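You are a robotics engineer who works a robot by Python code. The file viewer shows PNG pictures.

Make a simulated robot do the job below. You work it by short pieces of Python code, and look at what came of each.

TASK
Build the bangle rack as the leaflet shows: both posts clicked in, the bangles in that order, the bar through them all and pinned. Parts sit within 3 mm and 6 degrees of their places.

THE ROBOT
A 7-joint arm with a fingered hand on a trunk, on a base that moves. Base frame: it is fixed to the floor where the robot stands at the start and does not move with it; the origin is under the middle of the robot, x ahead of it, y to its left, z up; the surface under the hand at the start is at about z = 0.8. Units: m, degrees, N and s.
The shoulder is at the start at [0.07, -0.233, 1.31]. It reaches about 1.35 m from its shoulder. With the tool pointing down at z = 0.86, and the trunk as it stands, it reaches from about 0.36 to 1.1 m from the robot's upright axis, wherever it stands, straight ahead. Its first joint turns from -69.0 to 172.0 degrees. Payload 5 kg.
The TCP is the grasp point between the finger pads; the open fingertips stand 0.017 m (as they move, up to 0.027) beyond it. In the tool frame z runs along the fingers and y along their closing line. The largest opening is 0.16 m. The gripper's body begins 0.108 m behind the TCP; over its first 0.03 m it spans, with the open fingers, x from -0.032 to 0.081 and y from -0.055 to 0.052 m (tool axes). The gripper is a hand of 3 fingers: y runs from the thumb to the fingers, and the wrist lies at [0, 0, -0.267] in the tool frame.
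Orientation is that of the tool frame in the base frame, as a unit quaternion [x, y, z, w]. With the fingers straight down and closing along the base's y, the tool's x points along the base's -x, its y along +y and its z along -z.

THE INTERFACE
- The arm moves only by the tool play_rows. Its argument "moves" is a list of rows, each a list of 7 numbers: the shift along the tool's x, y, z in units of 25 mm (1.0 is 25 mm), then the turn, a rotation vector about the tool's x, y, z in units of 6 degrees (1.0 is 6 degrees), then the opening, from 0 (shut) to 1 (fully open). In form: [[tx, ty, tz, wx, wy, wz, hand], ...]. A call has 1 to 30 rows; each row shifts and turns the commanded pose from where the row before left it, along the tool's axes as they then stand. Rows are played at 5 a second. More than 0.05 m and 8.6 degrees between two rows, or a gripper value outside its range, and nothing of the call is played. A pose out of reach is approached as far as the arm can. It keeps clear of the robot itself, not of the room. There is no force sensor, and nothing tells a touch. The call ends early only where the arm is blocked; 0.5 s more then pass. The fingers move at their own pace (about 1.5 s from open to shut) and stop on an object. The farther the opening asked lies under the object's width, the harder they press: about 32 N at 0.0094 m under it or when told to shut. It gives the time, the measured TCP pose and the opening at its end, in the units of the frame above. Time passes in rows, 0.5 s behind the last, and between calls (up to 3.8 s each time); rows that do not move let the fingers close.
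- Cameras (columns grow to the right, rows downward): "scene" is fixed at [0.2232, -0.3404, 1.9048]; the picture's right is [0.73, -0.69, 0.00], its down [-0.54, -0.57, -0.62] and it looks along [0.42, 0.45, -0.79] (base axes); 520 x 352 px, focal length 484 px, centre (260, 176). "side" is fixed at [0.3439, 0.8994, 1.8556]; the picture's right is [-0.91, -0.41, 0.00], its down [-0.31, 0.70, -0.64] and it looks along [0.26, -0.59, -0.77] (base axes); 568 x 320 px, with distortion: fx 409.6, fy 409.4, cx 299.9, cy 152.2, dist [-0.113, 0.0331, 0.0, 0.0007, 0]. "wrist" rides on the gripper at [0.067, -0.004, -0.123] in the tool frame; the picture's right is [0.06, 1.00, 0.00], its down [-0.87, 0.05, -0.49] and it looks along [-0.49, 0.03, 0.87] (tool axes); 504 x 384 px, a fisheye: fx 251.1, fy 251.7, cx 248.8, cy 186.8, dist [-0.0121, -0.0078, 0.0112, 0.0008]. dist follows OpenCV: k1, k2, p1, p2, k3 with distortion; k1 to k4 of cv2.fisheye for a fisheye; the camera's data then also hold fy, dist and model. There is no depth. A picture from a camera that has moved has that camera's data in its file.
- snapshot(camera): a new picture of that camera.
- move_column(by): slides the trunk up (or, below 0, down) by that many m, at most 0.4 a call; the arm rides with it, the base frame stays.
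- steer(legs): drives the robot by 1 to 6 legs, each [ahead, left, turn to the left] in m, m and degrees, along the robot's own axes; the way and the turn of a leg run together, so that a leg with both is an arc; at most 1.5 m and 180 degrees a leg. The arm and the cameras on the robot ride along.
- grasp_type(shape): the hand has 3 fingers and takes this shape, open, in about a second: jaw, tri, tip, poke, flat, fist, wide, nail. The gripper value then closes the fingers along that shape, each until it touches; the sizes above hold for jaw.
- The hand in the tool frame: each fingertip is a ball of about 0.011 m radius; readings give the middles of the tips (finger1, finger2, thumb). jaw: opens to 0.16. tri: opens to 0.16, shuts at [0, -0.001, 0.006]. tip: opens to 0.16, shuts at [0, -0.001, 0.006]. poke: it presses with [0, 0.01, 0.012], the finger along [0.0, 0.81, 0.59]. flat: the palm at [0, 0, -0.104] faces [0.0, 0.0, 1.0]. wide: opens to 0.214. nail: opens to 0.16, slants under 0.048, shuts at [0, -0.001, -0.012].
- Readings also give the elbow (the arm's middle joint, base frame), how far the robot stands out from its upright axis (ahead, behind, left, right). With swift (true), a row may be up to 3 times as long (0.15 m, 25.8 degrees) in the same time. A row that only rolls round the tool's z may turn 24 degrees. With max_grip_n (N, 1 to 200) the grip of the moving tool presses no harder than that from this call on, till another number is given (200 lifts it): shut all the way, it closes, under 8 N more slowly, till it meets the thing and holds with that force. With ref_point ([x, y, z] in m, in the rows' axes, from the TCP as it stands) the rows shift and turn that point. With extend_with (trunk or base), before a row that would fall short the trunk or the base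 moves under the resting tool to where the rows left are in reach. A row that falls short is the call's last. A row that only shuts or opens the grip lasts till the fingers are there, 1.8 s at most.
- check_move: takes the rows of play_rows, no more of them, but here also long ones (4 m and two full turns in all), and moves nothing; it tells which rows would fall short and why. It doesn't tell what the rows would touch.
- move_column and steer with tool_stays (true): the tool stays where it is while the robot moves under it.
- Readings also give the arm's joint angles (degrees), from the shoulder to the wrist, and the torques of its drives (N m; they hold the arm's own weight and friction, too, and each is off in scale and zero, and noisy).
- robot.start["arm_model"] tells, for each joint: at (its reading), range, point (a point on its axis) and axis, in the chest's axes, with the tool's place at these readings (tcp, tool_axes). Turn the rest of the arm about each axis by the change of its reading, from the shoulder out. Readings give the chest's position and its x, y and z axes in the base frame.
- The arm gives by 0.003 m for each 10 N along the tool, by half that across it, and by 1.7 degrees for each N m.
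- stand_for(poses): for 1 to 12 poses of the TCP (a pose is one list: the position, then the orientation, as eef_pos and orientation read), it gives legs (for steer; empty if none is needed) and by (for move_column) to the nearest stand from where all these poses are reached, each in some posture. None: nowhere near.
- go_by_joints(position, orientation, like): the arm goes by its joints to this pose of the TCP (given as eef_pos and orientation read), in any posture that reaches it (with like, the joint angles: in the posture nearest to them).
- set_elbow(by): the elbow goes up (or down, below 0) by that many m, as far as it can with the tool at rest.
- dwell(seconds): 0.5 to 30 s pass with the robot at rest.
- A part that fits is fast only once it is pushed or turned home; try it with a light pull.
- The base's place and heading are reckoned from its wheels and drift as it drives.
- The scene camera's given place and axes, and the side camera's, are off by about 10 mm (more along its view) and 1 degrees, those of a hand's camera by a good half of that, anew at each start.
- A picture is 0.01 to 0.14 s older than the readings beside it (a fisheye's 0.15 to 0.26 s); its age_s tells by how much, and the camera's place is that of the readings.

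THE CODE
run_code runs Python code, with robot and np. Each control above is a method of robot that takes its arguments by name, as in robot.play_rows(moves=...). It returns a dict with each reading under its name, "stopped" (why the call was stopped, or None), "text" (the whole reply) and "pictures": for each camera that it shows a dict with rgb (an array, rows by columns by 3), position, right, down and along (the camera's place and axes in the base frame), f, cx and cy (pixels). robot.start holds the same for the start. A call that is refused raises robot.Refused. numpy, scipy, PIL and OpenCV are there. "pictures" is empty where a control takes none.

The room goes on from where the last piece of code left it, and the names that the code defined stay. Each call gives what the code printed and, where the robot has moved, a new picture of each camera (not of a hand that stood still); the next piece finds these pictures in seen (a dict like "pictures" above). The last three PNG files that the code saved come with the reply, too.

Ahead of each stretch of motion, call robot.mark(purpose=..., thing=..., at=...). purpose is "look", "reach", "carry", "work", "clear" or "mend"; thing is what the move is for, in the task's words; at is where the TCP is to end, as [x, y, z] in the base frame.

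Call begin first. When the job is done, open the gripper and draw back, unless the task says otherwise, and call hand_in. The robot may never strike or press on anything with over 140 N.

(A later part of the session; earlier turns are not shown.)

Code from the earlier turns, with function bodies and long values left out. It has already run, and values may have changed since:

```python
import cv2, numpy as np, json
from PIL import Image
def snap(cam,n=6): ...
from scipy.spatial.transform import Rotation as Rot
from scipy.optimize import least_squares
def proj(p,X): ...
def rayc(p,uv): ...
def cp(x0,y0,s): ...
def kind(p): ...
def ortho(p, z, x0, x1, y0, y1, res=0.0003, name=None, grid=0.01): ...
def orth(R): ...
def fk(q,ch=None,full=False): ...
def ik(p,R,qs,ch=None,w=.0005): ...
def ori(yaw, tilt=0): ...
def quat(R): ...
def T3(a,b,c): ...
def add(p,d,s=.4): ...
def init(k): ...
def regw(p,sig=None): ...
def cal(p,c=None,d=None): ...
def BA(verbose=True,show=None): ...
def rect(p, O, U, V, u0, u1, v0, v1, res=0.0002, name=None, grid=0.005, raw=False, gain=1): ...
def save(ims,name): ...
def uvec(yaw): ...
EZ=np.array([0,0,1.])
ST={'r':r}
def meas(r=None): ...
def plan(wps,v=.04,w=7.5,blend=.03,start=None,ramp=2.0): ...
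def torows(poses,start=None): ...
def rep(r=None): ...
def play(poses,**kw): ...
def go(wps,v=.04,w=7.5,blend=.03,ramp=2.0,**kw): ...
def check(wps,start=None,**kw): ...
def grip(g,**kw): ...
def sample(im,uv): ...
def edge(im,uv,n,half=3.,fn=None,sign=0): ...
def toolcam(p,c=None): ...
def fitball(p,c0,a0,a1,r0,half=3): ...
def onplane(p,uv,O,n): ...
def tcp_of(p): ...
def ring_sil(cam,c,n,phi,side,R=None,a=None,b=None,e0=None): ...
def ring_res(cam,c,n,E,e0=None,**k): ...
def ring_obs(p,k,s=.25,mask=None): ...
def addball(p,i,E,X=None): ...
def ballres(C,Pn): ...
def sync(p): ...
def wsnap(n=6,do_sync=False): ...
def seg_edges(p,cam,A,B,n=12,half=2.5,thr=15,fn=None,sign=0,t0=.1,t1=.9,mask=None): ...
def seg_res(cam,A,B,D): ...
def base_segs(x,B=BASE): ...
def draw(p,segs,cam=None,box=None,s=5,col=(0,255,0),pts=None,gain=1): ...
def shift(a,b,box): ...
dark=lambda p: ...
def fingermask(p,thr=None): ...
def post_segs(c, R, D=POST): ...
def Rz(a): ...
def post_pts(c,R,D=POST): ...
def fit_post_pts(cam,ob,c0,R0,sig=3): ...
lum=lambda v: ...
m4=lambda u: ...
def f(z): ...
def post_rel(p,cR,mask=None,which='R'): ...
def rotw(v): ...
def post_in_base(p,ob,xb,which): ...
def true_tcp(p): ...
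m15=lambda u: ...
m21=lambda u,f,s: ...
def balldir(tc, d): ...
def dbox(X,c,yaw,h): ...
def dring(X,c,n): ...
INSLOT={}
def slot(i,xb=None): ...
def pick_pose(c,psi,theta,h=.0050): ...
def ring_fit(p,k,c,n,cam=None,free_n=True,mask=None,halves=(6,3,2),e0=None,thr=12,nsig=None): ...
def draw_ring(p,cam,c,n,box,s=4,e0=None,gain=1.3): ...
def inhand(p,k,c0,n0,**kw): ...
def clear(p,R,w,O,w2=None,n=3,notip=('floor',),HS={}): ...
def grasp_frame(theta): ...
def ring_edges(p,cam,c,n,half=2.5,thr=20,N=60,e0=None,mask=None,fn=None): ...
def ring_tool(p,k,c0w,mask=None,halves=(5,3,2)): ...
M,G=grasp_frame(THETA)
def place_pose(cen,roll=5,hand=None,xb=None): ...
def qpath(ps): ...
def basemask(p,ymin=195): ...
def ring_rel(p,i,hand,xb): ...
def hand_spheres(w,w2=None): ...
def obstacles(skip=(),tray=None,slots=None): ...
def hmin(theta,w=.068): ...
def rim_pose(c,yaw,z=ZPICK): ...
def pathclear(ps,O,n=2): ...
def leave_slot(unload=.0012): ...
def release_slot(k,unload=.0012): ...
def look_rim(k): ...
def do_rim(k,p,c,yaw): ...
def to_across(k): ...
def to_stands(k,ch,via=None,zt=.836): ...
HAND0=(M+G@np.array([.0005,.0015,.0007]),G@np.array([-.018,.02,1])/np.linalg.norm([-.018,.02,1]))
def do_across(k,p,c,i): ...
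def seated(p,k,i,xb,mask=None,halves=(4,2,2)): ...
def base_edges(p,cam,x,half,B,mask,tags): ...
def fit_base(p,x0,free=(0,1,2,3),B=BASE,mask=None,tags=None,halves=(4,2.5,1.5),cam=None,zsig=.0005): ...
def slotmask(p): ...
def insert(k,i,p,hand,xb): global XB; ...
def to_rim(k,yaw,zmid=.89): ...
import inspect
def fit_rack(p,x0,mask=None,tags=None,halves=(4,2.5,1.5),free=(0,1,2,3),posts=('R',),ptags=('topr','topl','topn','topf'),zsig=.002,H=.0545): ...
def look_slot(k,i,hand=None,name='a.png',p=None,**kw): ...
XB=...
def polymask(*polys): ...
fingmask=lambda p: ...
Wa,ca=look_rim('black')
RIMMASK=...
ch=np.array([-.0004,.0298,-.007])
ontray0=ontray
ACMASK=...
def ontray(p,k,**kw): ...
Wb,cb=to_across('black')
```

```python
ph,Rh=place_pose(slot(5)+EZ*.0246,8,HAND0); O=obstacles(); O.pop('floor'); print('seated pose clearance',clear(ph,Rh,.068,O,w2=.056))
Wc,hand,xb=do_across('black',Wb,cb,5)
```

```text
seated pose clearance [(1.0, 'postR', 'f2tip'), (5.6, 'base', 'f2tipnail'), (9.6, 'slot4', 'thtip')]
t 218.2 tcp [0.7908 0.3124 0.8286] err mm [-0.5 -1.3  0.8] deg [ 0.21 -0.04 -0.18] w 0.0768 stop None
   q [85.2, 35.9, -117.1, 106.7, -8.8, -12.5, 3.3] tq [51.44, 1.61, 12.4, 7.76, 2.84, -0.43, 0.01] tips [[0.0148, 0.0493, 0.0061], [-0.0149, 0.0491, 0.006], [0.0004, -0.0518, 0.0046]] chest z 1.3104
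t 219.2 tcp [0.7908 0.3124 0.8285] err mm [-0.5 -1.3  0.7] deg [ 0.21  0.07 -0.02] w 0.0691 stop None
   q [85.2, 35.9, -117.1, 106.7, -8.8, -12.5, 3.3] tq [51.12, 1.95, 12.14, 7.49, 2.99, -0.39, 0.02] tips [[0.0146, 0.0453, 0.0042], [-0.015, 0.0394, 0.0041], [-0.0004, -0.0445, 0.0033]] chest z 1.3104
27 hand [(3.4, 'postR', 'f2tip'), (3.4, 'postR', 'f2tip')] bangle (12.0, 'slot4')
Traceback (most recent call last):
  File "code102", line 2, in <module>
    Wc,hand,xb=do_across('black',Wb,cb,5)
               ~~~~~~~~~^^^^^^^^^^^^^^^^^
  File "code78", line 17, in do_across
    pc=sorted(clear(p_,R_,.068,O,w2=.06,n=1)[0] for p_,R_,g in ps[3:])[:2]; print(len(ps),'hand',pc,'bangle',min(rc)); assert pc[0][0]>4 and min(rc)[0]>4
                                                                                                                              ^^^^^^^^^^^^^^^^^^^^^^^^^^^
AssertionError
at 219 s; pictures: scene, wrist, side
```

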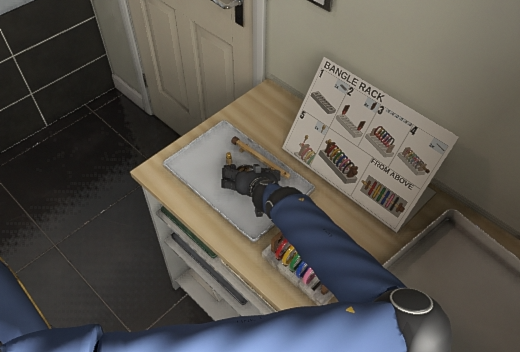

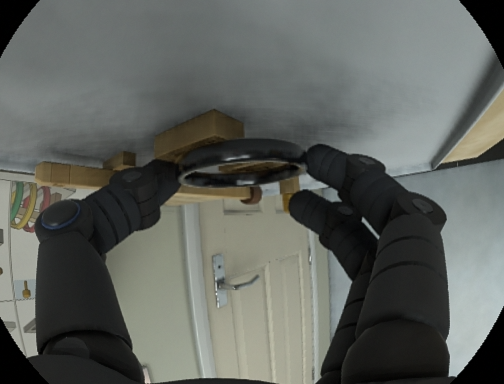

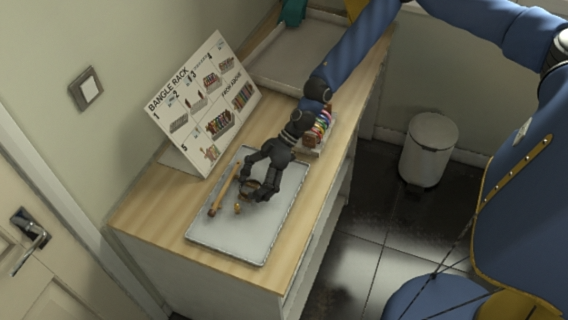

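```python
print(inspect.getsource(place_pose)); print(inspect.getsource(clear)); print(HAND0,M,G)
tips=np.array([ST['r']['fingertips'][k] for k in ST['r']['fingertips']]) if isinstance(ST['r'].get('fingertips'),dict) else None
print([k for k in ST['r'].keys()])
ux,uy=uvec(XB[3]); Mx=np.c_[ux,uy,EZ]
T=np.array([[0.0146, 0.0453, 0.0042], [-0.015, 0.0394, 0.0041], [-0.0004, -0.0445, 0.0033]])
for a in(-8,-4,0,4,8,12,16,20):
    ph,Rh=place_pose(slot(5)+EZ*.0246,a,HAND0); print(a,np.round((ph+T@Rh.T-slot(5))@Mx*1000,1).tolist(),clear(ph,Rh,.068,O,w2=.057))
```

```text
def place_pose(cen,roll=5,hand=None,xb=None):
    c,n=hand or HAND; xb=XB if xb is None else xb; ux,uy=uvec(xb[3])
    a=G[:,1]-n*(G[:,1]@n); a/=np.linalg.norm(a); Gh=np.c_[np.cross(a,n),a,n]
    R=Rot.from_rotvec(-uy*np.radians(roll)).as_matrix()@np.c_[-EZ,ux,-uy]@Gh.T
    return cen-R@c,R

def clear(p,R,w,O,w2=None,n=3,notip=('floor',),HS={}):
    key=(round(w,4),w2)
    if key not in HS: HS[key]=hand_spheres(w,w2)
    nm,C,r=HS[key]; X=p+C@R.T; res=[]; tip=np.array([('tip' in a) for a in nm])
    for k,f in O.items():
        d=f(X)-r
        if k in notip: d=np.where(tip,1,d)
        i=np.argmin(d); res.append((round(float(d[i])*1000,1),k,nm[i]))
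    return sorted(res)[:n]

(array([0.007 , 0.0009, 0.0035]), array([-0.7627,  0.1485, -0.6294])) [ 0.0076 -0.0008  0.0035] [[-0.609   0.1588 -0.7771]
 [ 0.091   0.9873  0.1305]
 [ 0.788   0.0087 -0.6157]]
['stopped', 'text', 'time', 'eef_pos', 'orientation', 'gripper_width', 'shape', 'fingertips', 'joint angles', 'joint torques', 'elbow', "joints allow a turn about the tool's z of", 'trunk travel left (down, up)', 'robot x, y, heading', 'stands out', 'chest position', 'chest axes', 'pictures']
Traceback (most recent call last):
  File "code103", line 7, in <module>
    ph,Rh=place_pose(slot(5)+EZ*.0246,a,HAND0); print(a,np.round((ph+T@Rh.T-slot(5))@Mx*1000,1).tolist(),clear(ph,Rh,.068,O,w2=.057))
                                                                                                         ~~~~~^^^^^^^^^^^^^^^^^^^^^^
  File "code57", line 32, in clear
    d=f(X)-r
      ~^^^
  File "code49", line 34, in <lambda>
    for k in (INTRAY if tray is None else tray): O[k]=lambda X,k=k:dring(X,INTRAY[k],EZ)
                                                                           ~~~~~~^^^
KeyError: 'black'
at 219 s; pictures: none, as the robot has not moved
```

```python
O=obstacles(); O.pop('floor')
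for a in(-8,-4,0,4,8,12,16,20):
    ph,Rh=place_pose(slot(5)+EZ*.0246,a,HAND0); print(a,np.round((ph+T@Rh.T-slot(5))@Mx*1000,1).tolist(),clear(ph,Rh,.068,O,w2=.057))
```

```text
-8 [[44.7, -0.3, 18.4], [31.3, -22.1, 2.3], [-45.5, 1.0, 30.8]] [(-3.8, 'base', 'f2tipnail'), (-1.7, 'postR', 'f2tip'), (10.0, 'slot4', 'f1tip')]
-4 [[45.0, -0.3, 21.5], [32.8, -22.1, 4.5], [-45.9, 1.0, 27.6]] [(-1.7, 'base', 'f2tipnail'), (-0.6, 'postR', 'f2tip'), (10.1, 'slot4', 'f1tip')]
0 [[45.1, -0.3, 24.6], [34.1, -22.1, 6.8], [-45.9, 1.0, 24.4]] [(0.3, 'postR', 'f2tip'), (0.5, 'base', 'f2tipnail'), (9.9, 'slot4', 'thtip')]
4 [[45.0, -0.3, 27.8], [35.3, -22.1, 9.3], [-45.8, 1.0, 21.2]] [(1.0, 'postR', 'f2tip'), (2.8, 'base', 'f2tipnail'), (9.8, 'slot4', 'thtip')]
8 [[44.6, -0.3, 30.9], [36.3, -22.1, 11.8], [-45.5, 1.0, 18.0]] [(1.6, 'postR', 'f2tip'), (5.2, 'base', 'f2tipnail'), (9.6, 'slot4', 'thtip')]
12 [[44.1, -0.3, 34.0], [37.1, -22.1, 14.3], [-44.9, 1.0, 14.8]] [(2.0, 'postR', 'f2tip'), (5.3, 'base', 'thtip'), (9.5, 'slot4', 'thtip')]
16 [[43.3, -0.3, 37.1], [37.7, -22.1, 16.9], [-44.1, 1.0, 11.7]] [(2.0, 'base', 'thtip'), (2.3, 'postR', 'f2tip'), (9.4, 'slot4', 'thtip')]
20 [[42.4, -0.3, 40.1], [38.1, -22.1, 19.6], [-43.1, 1.0, 8.7]] [(-1.3, 'base', 'thtip'), (2.4, 'postR', 'f2tip'), (9.2, 'slot4', 'thtip')]
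at 219 s; pictures: none, as the robot has not moved
```

```python
pg=ST['p'].copy(); ph,Rh=place_pose(slot(5)+EZ*.044+ux*.002,10,HAND0)
wps=[(pg+EZ*.018,None,None,.012),(pg+[-.005,-.01,.075],None,None,.03),(np.r_[ph[:2]+[.002,0],.952],Rh,None,.04),(ph,None,None,.022)]
ps=plan(wps,w=8.3,blend=.022)
print(len(ps),sorted(clear(p_,R_,.068,O,w2=.057,n=1)[0] for p_,R_,g in ps[3:])[:4])
robot.mark(purpose='carry',thing='black bangle',at=ph.tolist()); play(ps)
HOLDMASK=polymask([(30,160),(165,152),(183,160),(183,190),(130,260),(30,260)],[(300,145),(330,138),(450,180),(450,384),(280,384),(280,190),(300,186)])
Wc,hand,xb=look_slot('black',5,mask=HOLDMASK,halves=(5,3,2))
```

```text
27 [(3.9, 'postR', 'f2tip'), (4.0, 'postR', 'f2tip'), (5.2, 'postR', 'f2tip'), (7.5, 'postL', 'thtipnail')]
t 225.0 tcp [ 0.6976 -0.0647  0.8681] err mm [-3.2  1.2  0.4] deg [ 0.22  0.36 -0.27] w 0.0689 stop None
   q [88.9, 69.0, -108.7, 109.2, -39.7, 18.8, 136.9] tq [37.2, 1.3, 12.18, 6.38, 1.99, 0.1, 0.0] tips [[0.0146, 0.0453, 0.0042], [-0.0143, 0.0393, 0.0029], [-0.0004, -0.0445, 0.0033]] chest z 1.3092
  cam-tcp [ 0.6992 -0.0655  0.8672] err [-1.6  0.5 -0.4] [ 0.26  0.12 -0.13]
ring in hand: from pinch [ 3.   0.8 -0.2] normal [-1.  1.] fit 0.39 103
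{'Br': (11, -0.52), 'Bf': (2, 0.21), 'Bl': (1, 0.83), 'Bn': (32, 0.0), 'Rtopr': (6, 0.55), 'Rtopl': (11, 0.1), 'Rtopn': (5, 0.13)}
base [ 0.6972 -0.0006  0.8239  3.3119] 0.12 69
centre-slot [-0.3  0.6 44.2] bottom [-0.3  0.7  8.1] normal (x,z) deg [-0.5 -0.3]
at 225 s; pictures: scene, wrist, side, a.png
```

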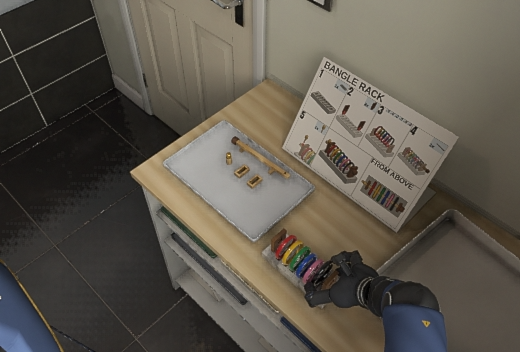

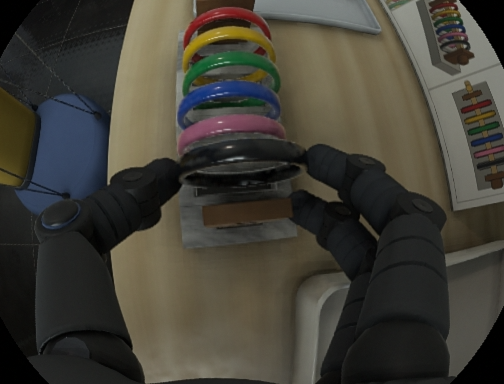

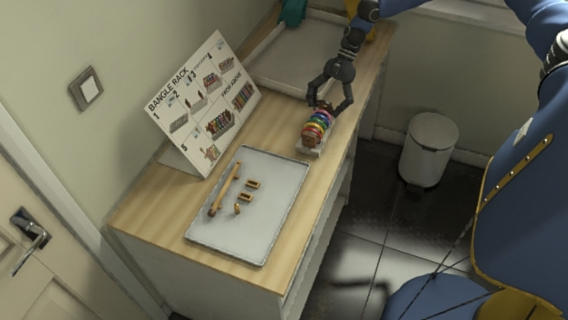

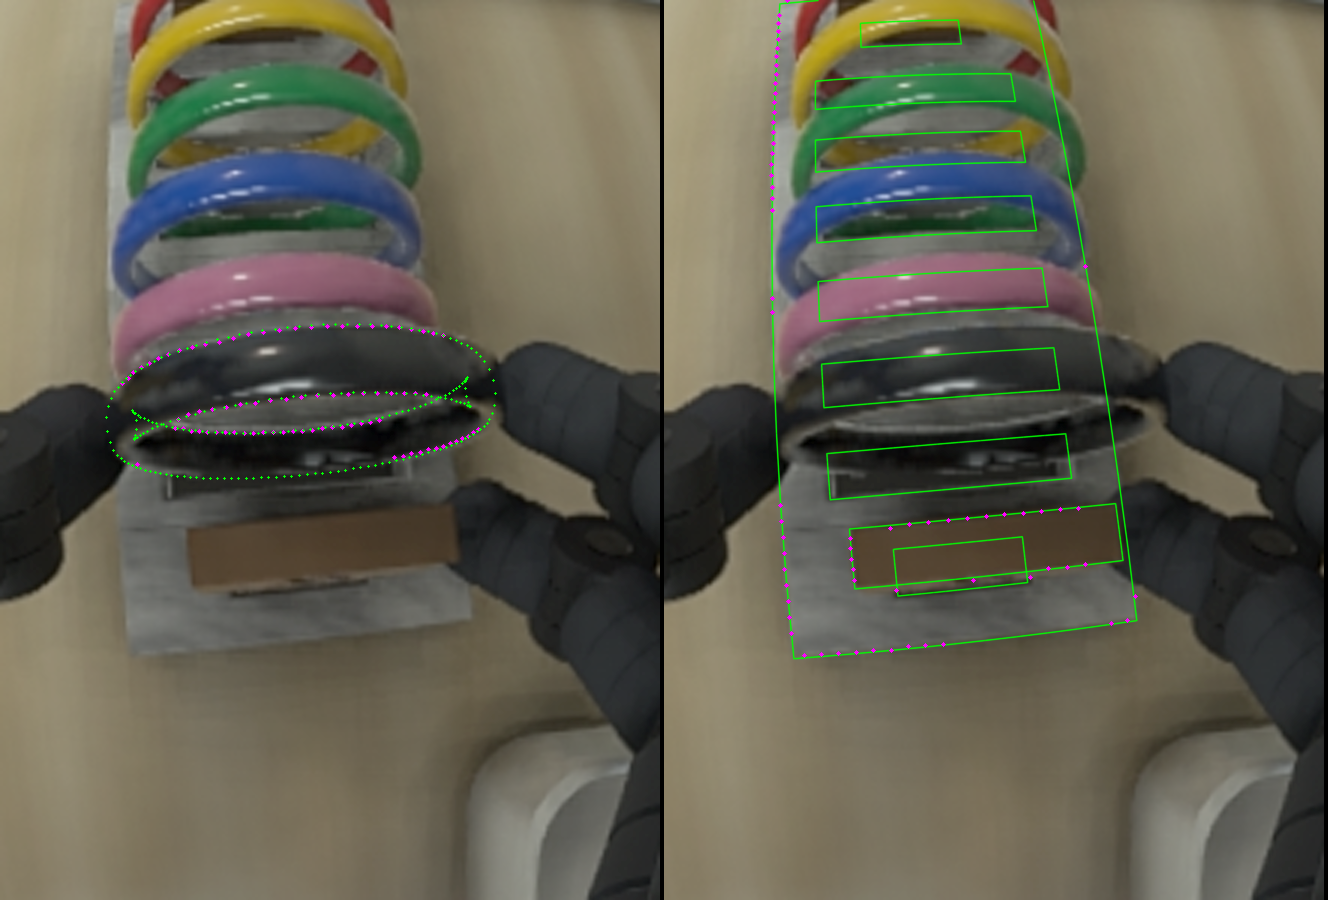

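```python
look_slot0=look_slot
look_slot=lambda k,i,hand=None,name='a.png':look_slot0(k,i,hand,name,mask=HOLDMASK,halves=(4,3,2))
XB0=XB.copy(); xb2=xb.copy(); xb2[0]-=.0006; xb2[1]-=.0006; xb2[2]+=.0006
try: insert('black',5,Wc,hand,xb2)
finally: XB=XB0.copy()
```

```text
t 226.6 tcp [ 0.6985 -0.0656  0.848 ] err mm [-0.2  0.3 -0.3] deg [-0.17 -0.23 -0.19] w 0.0689 stop None
   q [87.3, 68.5, -108.9, 108.3, -38.7, 18.2, 135.3] tq [36.64, 2.82, 11.75, 6.18, 1.58, 0.0, 0.01] tips [[0.0146, 0.0453, 0.0042], [-0.0143, 0.0393, 0.0029], [-0.0004, -0.0445, 0.0033]] chest z 1.3092
  cam-tcp [ 0.698  -0.067   0.8478] err [-0.7 -1.1 -0.5] [-0.05 -0.31 -0.08]
ring in hand: from pinch [ 3.5  1.  -0.6] normal [-0.5  1.2] fit 0.42 108
{'Br': (6, -0.67), 'Bl': (1, 1.24), 'Bn': (28, 0.04), 'Rtopr': (2, 0.03), 'Rtopl': (5, 0.39), 'Rtopn': (5, 0.22)}
base [ 0.6969 -0.0018  0.825   3.2947] 0.15 48
centre-slot [-1.   0.5 23.6] bottom [ -1.    0.8 -12.5] normal (x,z) deg [ 0.1 -0.4]
at 227 s; pictures: scene, wrist, side, b.png
```

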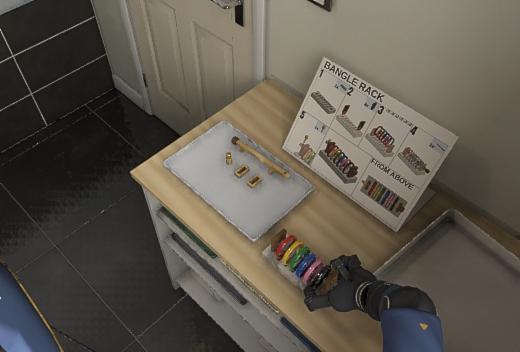

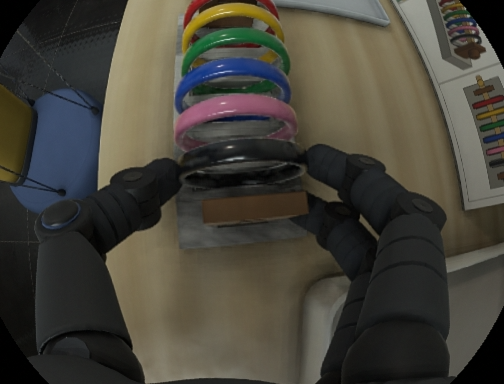

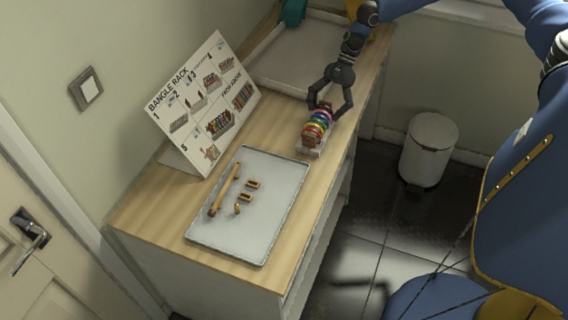

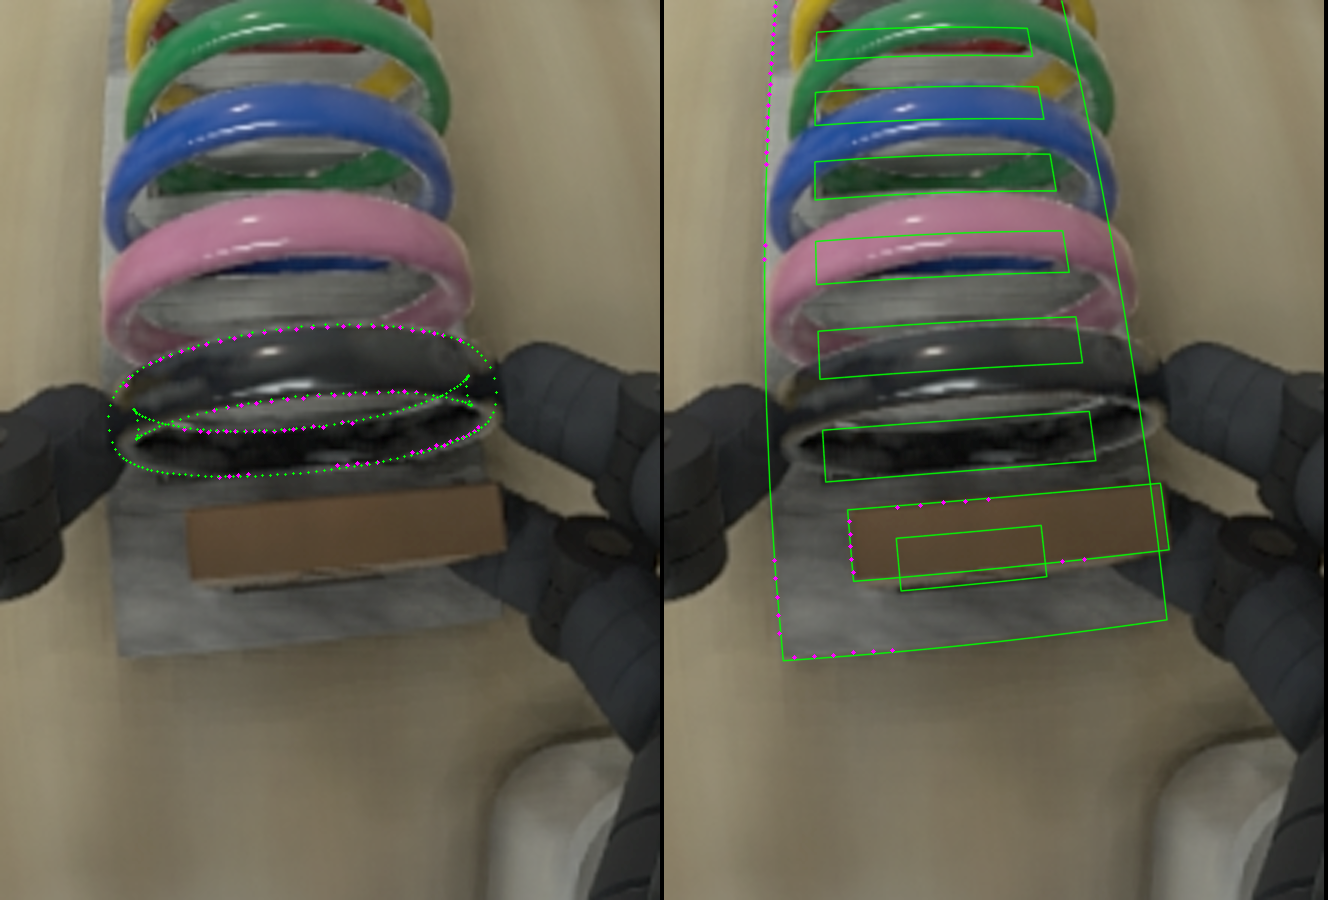

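```python
release_slot('black',.0003)
p=wsnap(); Wrack=p
x,e,m=fit_rack(p,XB,tags=lambda t:t[0]=='B',mask=ACMASK); print(x,e,m)
for i,k in INSLOT.items():
    try: seated(p,k,i,x)
    except Exception as e: print(k,e)
S1=snap('scene'); S2=snap('side')
```

```text
t 228.8 tcp [ 0.6988 -0.0673  0.8798] err mm [ 0.1 -1.4 -0.8] deg [-0.17 -0.23 -0.19] w 0.0865 stop None
   q [90.4, 69.4, -108.8, 109.7, -40.8, 19.0, 136.9] tq [36.38, -0.11, 12.21, 5.51, 1.91, 0.17, -0.11] tips [[0.0157, 0.0534, 0.0066], [-0.0145, 0.0541, 0.0066], [-0.0002, -0.055, 0.0049]] chest z 1.3087
  cam-tcp [ 0.6981 -0.0675  0.8788] err [-0.6 -1.6 -1.7] [-0.19 -0.31 -0.07]
{'Br': (9, -0.48), 'Bf': (3, -0.01), 'Bl': (1, 0.2), 'Bn': (40, 0.06), 'Rtopr': (4, -0.19), 'Rtopl': (11, 0.23), 'Rtopn': (5, 0.28), 'Rtopf': (5, 0.13)}
[ 0.6964 -0.0012  0.8289  3.3665] 0.18 79
red centre-slot [ 1.9  1.3 21.7] normal (x,z) deg [ 0.  -0.5] 0.34 107
yellow centre-slot [ 1.7 -0.4 23.8] normal (x,z) deg [ 0.5 -0.9] 0.48 129
green centre-slot [ 2.  -0.1 21.9] normal (x,z) deg [0.1 0.7] 0.27 114
blue centre-slot [-1.7  0.8 20.8] normal (x,z) deg [0.1 0.1] 0.34 108
pink centre-slot [-1.7  0.2 22.4] normal (x,z) deg [-0.2  0. ] 0.22 76
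black centre-slot [-1.1  2.1 15.1] normal (x,z) deg [-0.5  0.1] 0.47 110
at 229 s; pictures: scene, wrist, side
```

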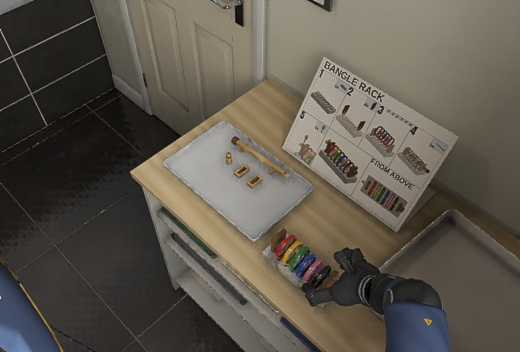

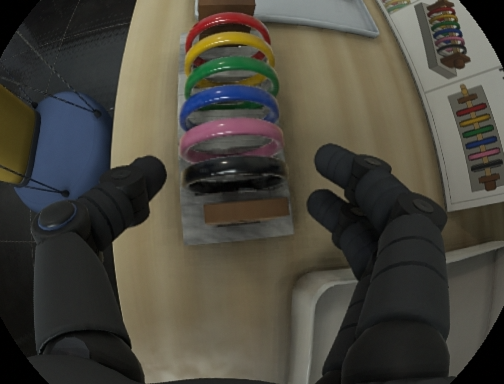

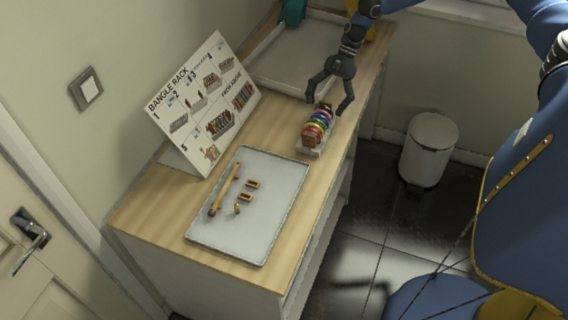

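```python
BAR=dict(L=.200,s=.012,kr=.011,kl=.016)
def bar_segs(o,R,B=BAR):
    # o = axis point at the knob's inner face; R columns: side, towards the tip, up
    P=lambda a,b,z:o+R@np.array([a,b,z]); h=B['s']/2; out=[]
    for a in(-h,h):
        for z in(-h,h): out.append(('e%+d%+d'%(np.sign(a),np.sign(z)),P(a,0,z),P(a,B['L'],z)))
    C=[P(-h,B['L'],-h),P(h,B['L'],-h),P(h,B['L'],h),P(-h,B['L'],h)]
    out+=[('t',C[i],C[(i+1)%4]) for i in range(4)]
    t=np.linspace(0,2*np.pi,25)
    for b in(0,-B['kl']):
        X=[P(B['kr']*np.cos(a),b,B['kr']*np.sin(a)) for a in t]; out+=[('k',X[i],X[i+1]) for i in range(24)]
    return out
ux,uy=uvec(3.2); RB0=np.c_[-ux,-uy,EZ]; OB0=np.array([.8561,.426,.8213])
sg=bar_segs(OB0,RB0)
save([draw(Wb,[],box=(25,130,275,215),s=5,gain=1.3)],'a.png'); 
a=draw(Wb,sg,box=(25,130,275,215),s=5,gain=1.3); b=draw(Wb,[],box=(25,130,275,215),s=5,gain=1.3); Image.fromarray(np.vstack([a,b])).save('a.png')
save([draw(Wa,sg,box=(110,235,290,365),s=4,gain=1.3),draw(Wa,[],box=(110,235,290,365),s=4,gain=1.3)],'b.png')
save([draw(S1[0] if isinstance(S1,tuple) else S1,sg,box=(215,125,300,195),s=8),draw(S2[0] if isinstance(S2,tuple) else S2,sg,box=(195,155,265,225),s=8)],'c.png')
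print(robot.start['arm_model']['joints'] if 'joints' in robot.start['arm_model'] else robot.start['arm_model'])
```

```text
{'at': [105.62, 17.92, -101.1, 92.16, -83.29, 14.35, 73.67], 'range': [[-66.0, 170.0], [-23.0, 147.0], [-147.0, 147.0], [2.0, 144.0], [-84.0, 84.0], [-115.0, 115.0], [-172.0, 172.0]], 'point': [[0.0631, -0.1422, 0.0012], [0.0631, -0.2301, 0.0014], [0.2173, -0.2818, 0.0455], [0.5899, -0.3673, 0.1445], [0.7557, 0.023, 0.1057], [0.779, 0.016, 0.0147], [0.7795, 0.0158, -0.0403]], 'axis': [[0.0, -1.0, 0.0024], [0.2744, -0.0023, -0.9616], [0.915, -0.307, 0.2618], [-0.2123, 0.1855, 0.9594], [0.9273, -0.2717, 0.2577], [0.2815, 0.9596, -0.0014], [0.0093, -0.0042, -0.9999]], 'slides': [False, False, False, False, False, False, False], 'tcp': [0.7815, 0.0149, -0.252], 'tool_axes': [[-1.0, 0.0003, -0.0093], [0.0003, 1.0, -0.0042], [0.0093, -0.0042, -0.9999]]}
at 229 s; pictures: a.png, b.png, c.png
```

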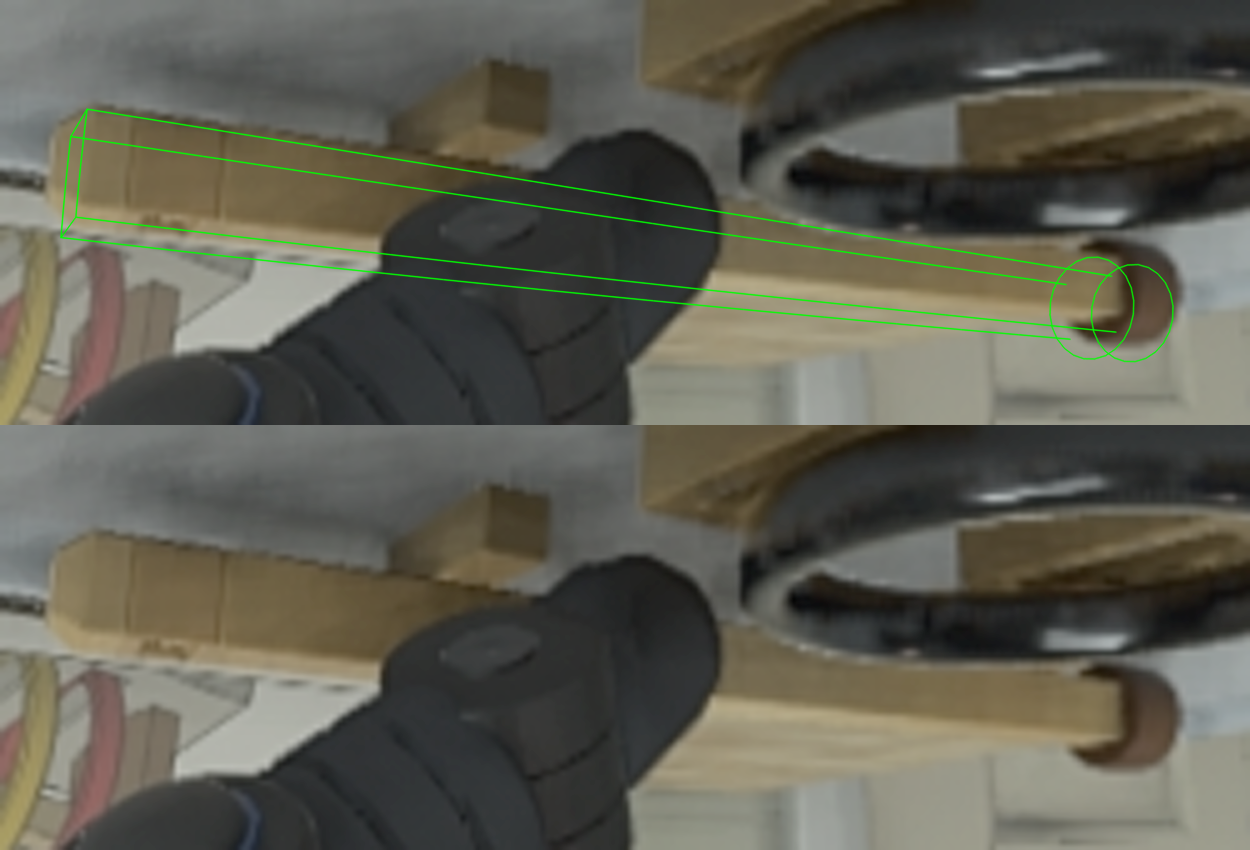

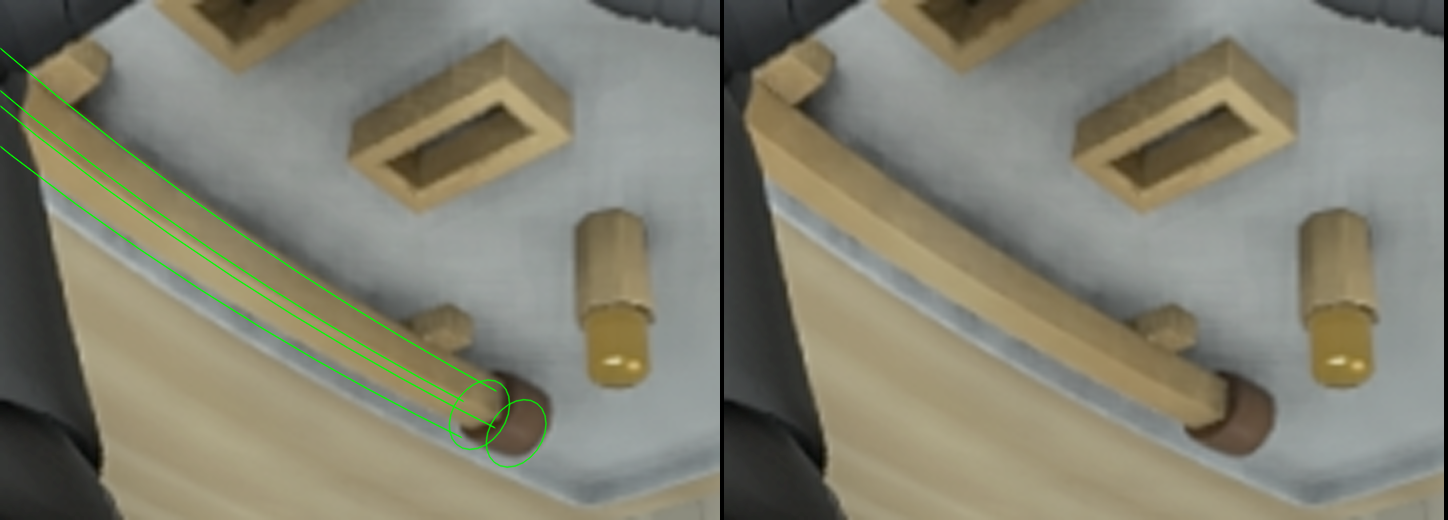

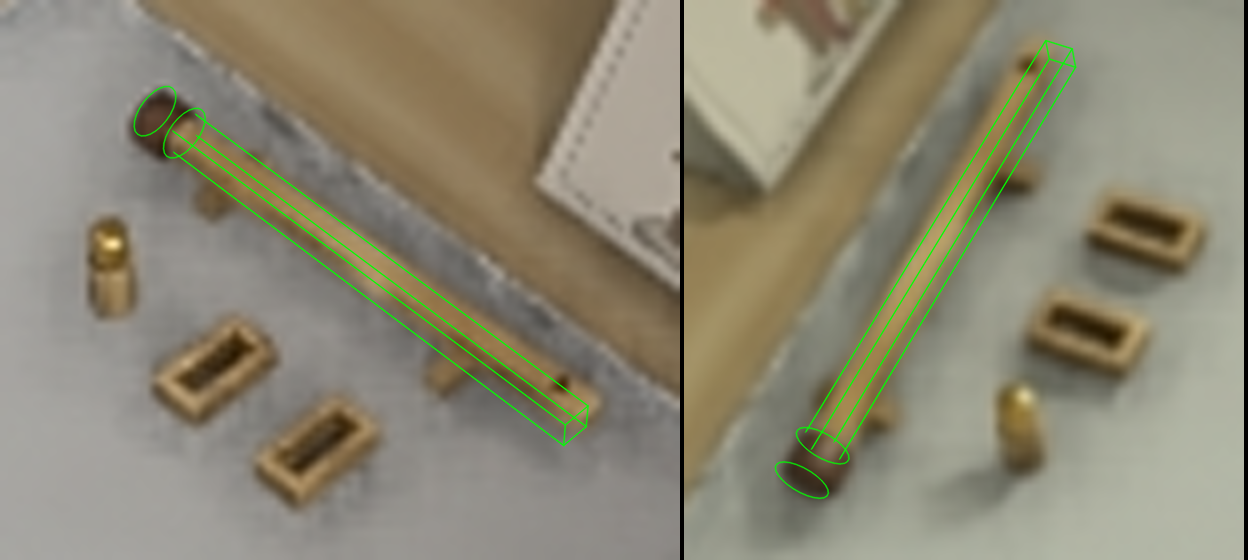

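```python
S1=S1[0] if isinstance(S1,tuple) else S1; S2=S2[0] if isinstance(S2,tuple) else S2
P0=robot.start['pictures']
save([draw(P0['scene'],sg,cam=cal(S1),box=(215,125,300,195),s=8),draw(P0['side'],sg,cam=cal(S2),box=(195,155,265,225),s=8)],'c.png')
save([draw(P0['scene'],[],cam=cal(S1),box=(215,125,300,195),s=8),draw(S1,[],box=(215,125,300,195),s=8)],'a.png')
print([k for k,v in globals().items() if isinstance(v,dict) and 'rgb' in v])
```

```text
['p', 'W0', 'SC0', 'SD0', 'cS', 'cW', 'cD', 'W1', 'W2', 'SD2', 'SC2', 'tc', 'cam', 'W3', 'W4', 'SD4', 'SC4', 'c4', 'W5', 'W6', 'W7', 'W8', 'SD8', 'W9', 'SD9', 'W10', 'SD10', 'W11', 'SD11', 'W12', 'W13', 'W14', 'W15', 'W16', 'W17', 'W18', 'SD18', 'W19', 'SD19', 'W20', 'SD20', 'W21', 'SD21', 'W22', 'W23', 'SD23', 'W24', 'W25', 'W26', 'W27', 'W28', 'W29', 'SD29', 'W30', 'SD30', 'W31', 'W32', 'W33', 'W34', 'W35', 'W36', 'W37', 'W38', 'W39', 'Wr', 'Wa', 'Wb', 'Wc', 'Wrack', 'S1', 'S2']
at 229 s; pictures: c.png, a.png
```

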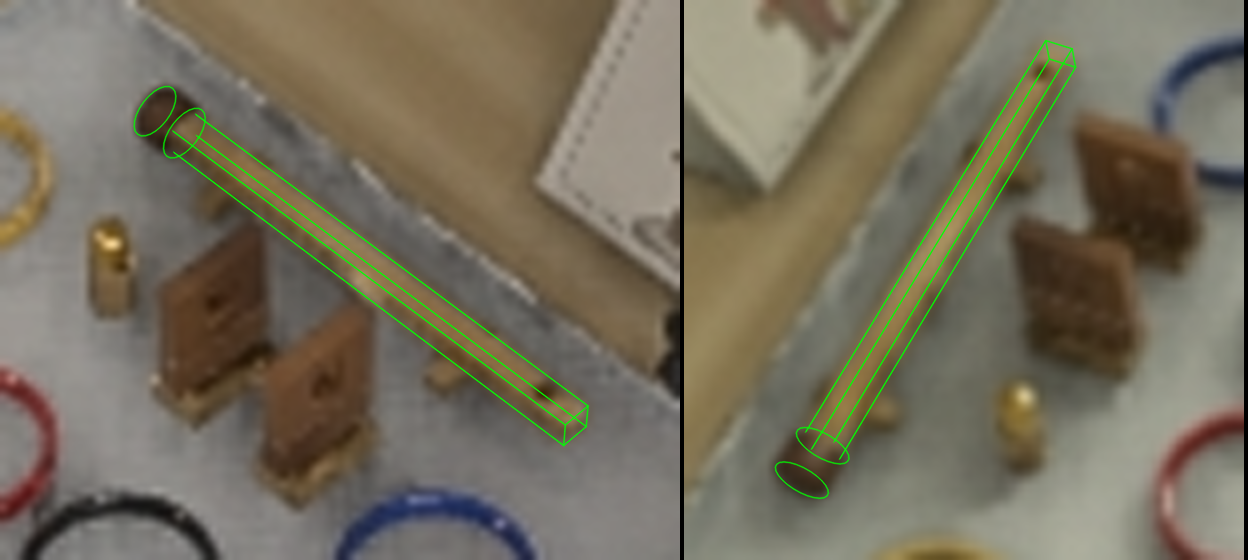

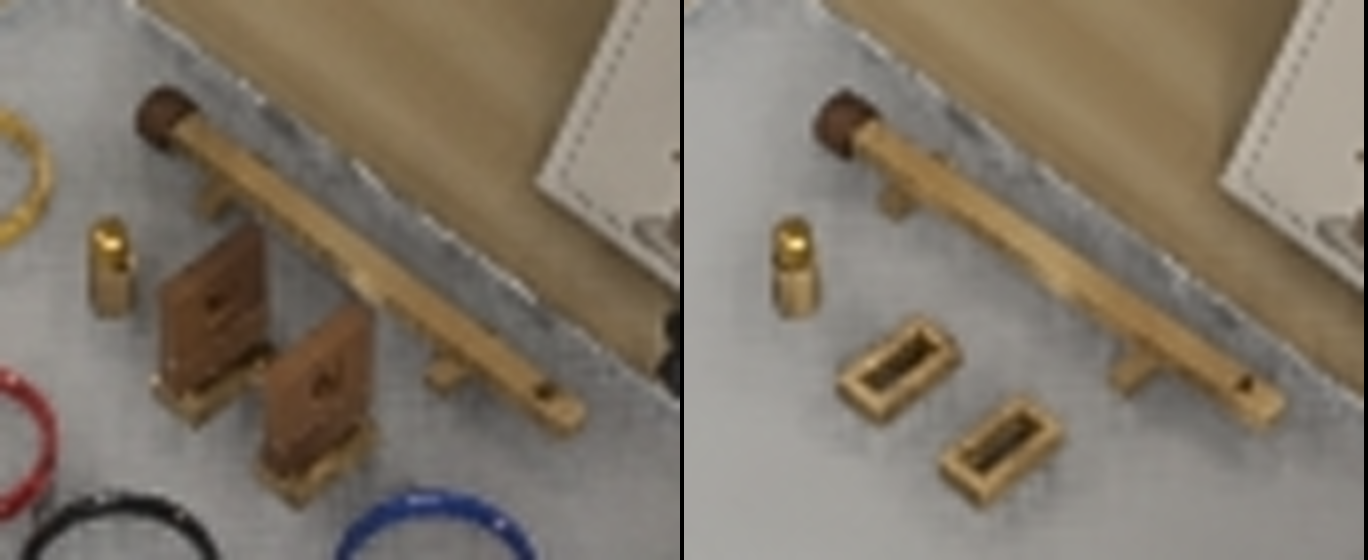

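```python
wood=lambda v:(v[...,0]-v[...,2])*1.0
def sil_edges(p,cam,o,R,B=BAR,half=3,mask=None,t0=.03,t1=.93,n=30,fn=wood,thr=6):
    # the two outline edges of the square shaft
    h=B['s']/2; cs=[(a,z) for a in(-h,h) for z in(-h,h)]; v=(cam['position']-o)@R; ang=[np.arctan2((a-v[0])*v[2]-(z-v[2])*v[0],-((a-v[0])*v[0]+(z-v[2])*v[2])) for a,z in cs]; out=[]
    for j in(int(np.argmin(ang)),int(np.argmax(ang))):
        a,z=cs[j]; E=[]
        for t in np.linspace(t0,t1,n):
            X=o+R@[a,t*B['L'],z]; u=proj(cam,X)[0]; d=proj(cam,X+R[:,1]*1e-4)[0]-u; d/=np.linalg.norm(d); m=np.array([d[1],-d[0]]); m*=np.sign(m@(u-proj(cam,o+R@[0,t*B['L'],0])[0]))
            H,Wd=p['rgb'].shape[:2]
            if not(6<u[0]<Wd-7 and 6<u[1]<H-7) or (mask is not None and mask(u)): continue
            e,g=edge(p['rgb'],u,m,half,fn=fn,sign=-1)
            if e is not None and g>thr: E.append(e)
        if E: out.append(((np.sign(a),np.sign(z)),rayc(p,E),np.array(E)))
    return out
def barR(yaw,pitch=0,roll=0):
    ux,uy=uvec(yaw); return np.c_[-ux,-uy,EZ]@Rot.from_euler('xy',[pitch,roll],degrees=True).as_matrix()
def sil_res(cam,o,R,Es,B=BAR):
    h=B['s']/2; return np.concatenate([seg_res(cam,o+R@[a*h,0,z*h],o+R@[a*h,B['L'],z*h],D) for (a,z),D,E in Es])
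x=np.array([.855,.8213,5.5])
for half in(3,2,1.5):
    o=np.array([x[0],.426,x[1]]); EE=[(q,cal(q),sil_edges(q,cal(q),o,barR(x[2]),half=half)) for q in(S1,S2)]
    s=least_squares(lambda x:np.concatenate([sil_res(c,np.array([x[0],.426,x[1]]),barR(x[2]),E) for q,c,E in EE]),x,loss='soft_l1',f_scale=.3,x_scale=[.001,.001,.3]); x=s.x; print(x,np.median(np.abs(s.fun)),len(s.fun))
OB=np.array([x[0],.426,x[1]]); YB=x[2]; sg=bar_segs(OB,barR(YB))
save([draw(S1,sg,box=(215,125,300,195),s=8),draw(S2,sg,box=(195,155,265,225),s=8)],'c.png')
a=draw(Wb,sg,box=(25,130,275,215),s=5,gain=1.3); b=draw(Wa,sg,box=(110,235,290,365),s=4,gain=1.3); save([a],'a.png'); save([b],'b.png')
```

```text
[0.8561 0.8181 6.035 ] 0.17550979120438326 118
[0.8561 0.818  6.0291] 0.16915818711555564 120
[0.8562 0.818  5.9893] 0.17449394566865817 120
at 229 s; pictures: c.png, a.png, b.png
```

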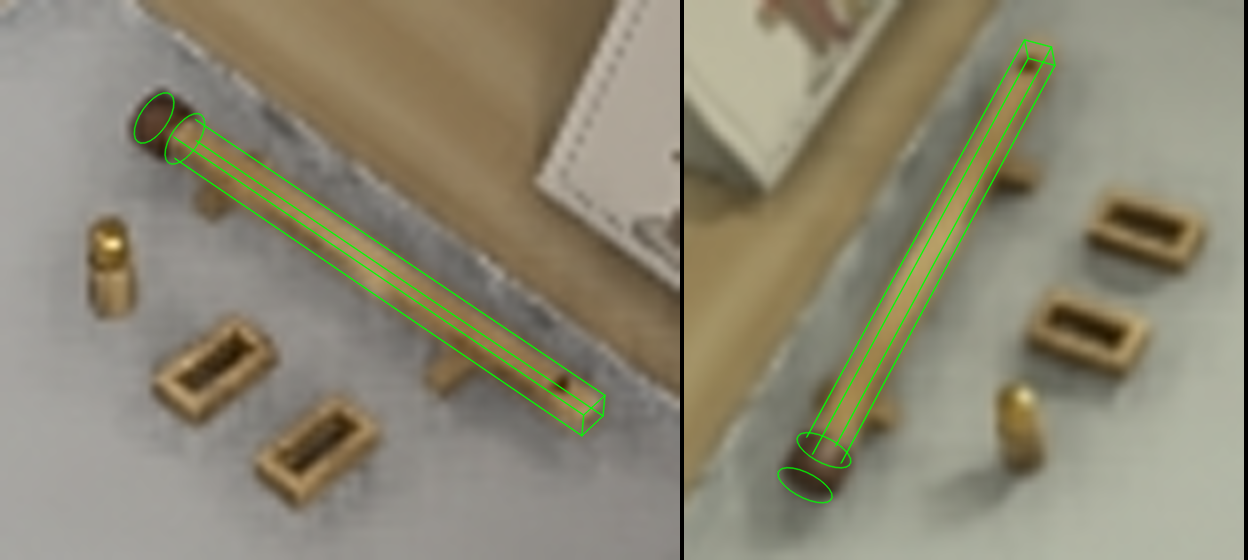

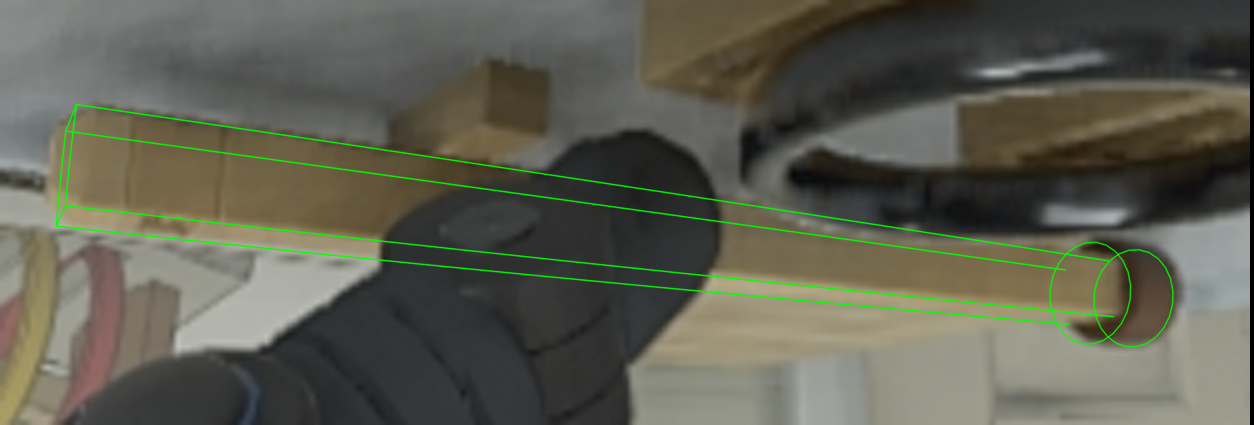

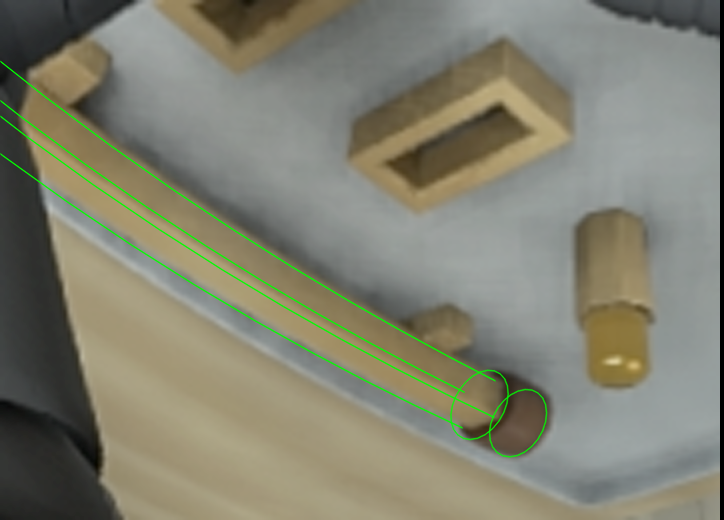

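```python
O=obstacles(); print(list(O))
a=draw(Wrack,[],box=(280,240,504,384),s=4); b=draw(S1,[],box=(330,195,520,352),s=4); save([a,b],'a.png'); save([draw(S2,[],box=(235,0,400,140),s=6)],'b.png')
```

```text
['base', 'postL', 'postR', 'slot0', 'slot1', 'slot2', 'slot3', 'slot4', 'slot5', 'stand0.28', 'stand0.34', 'pin', 'bar', 'rim', 'floor', 'white', 'leaflet']
at 229 s; pictures: a.png, b.png
```

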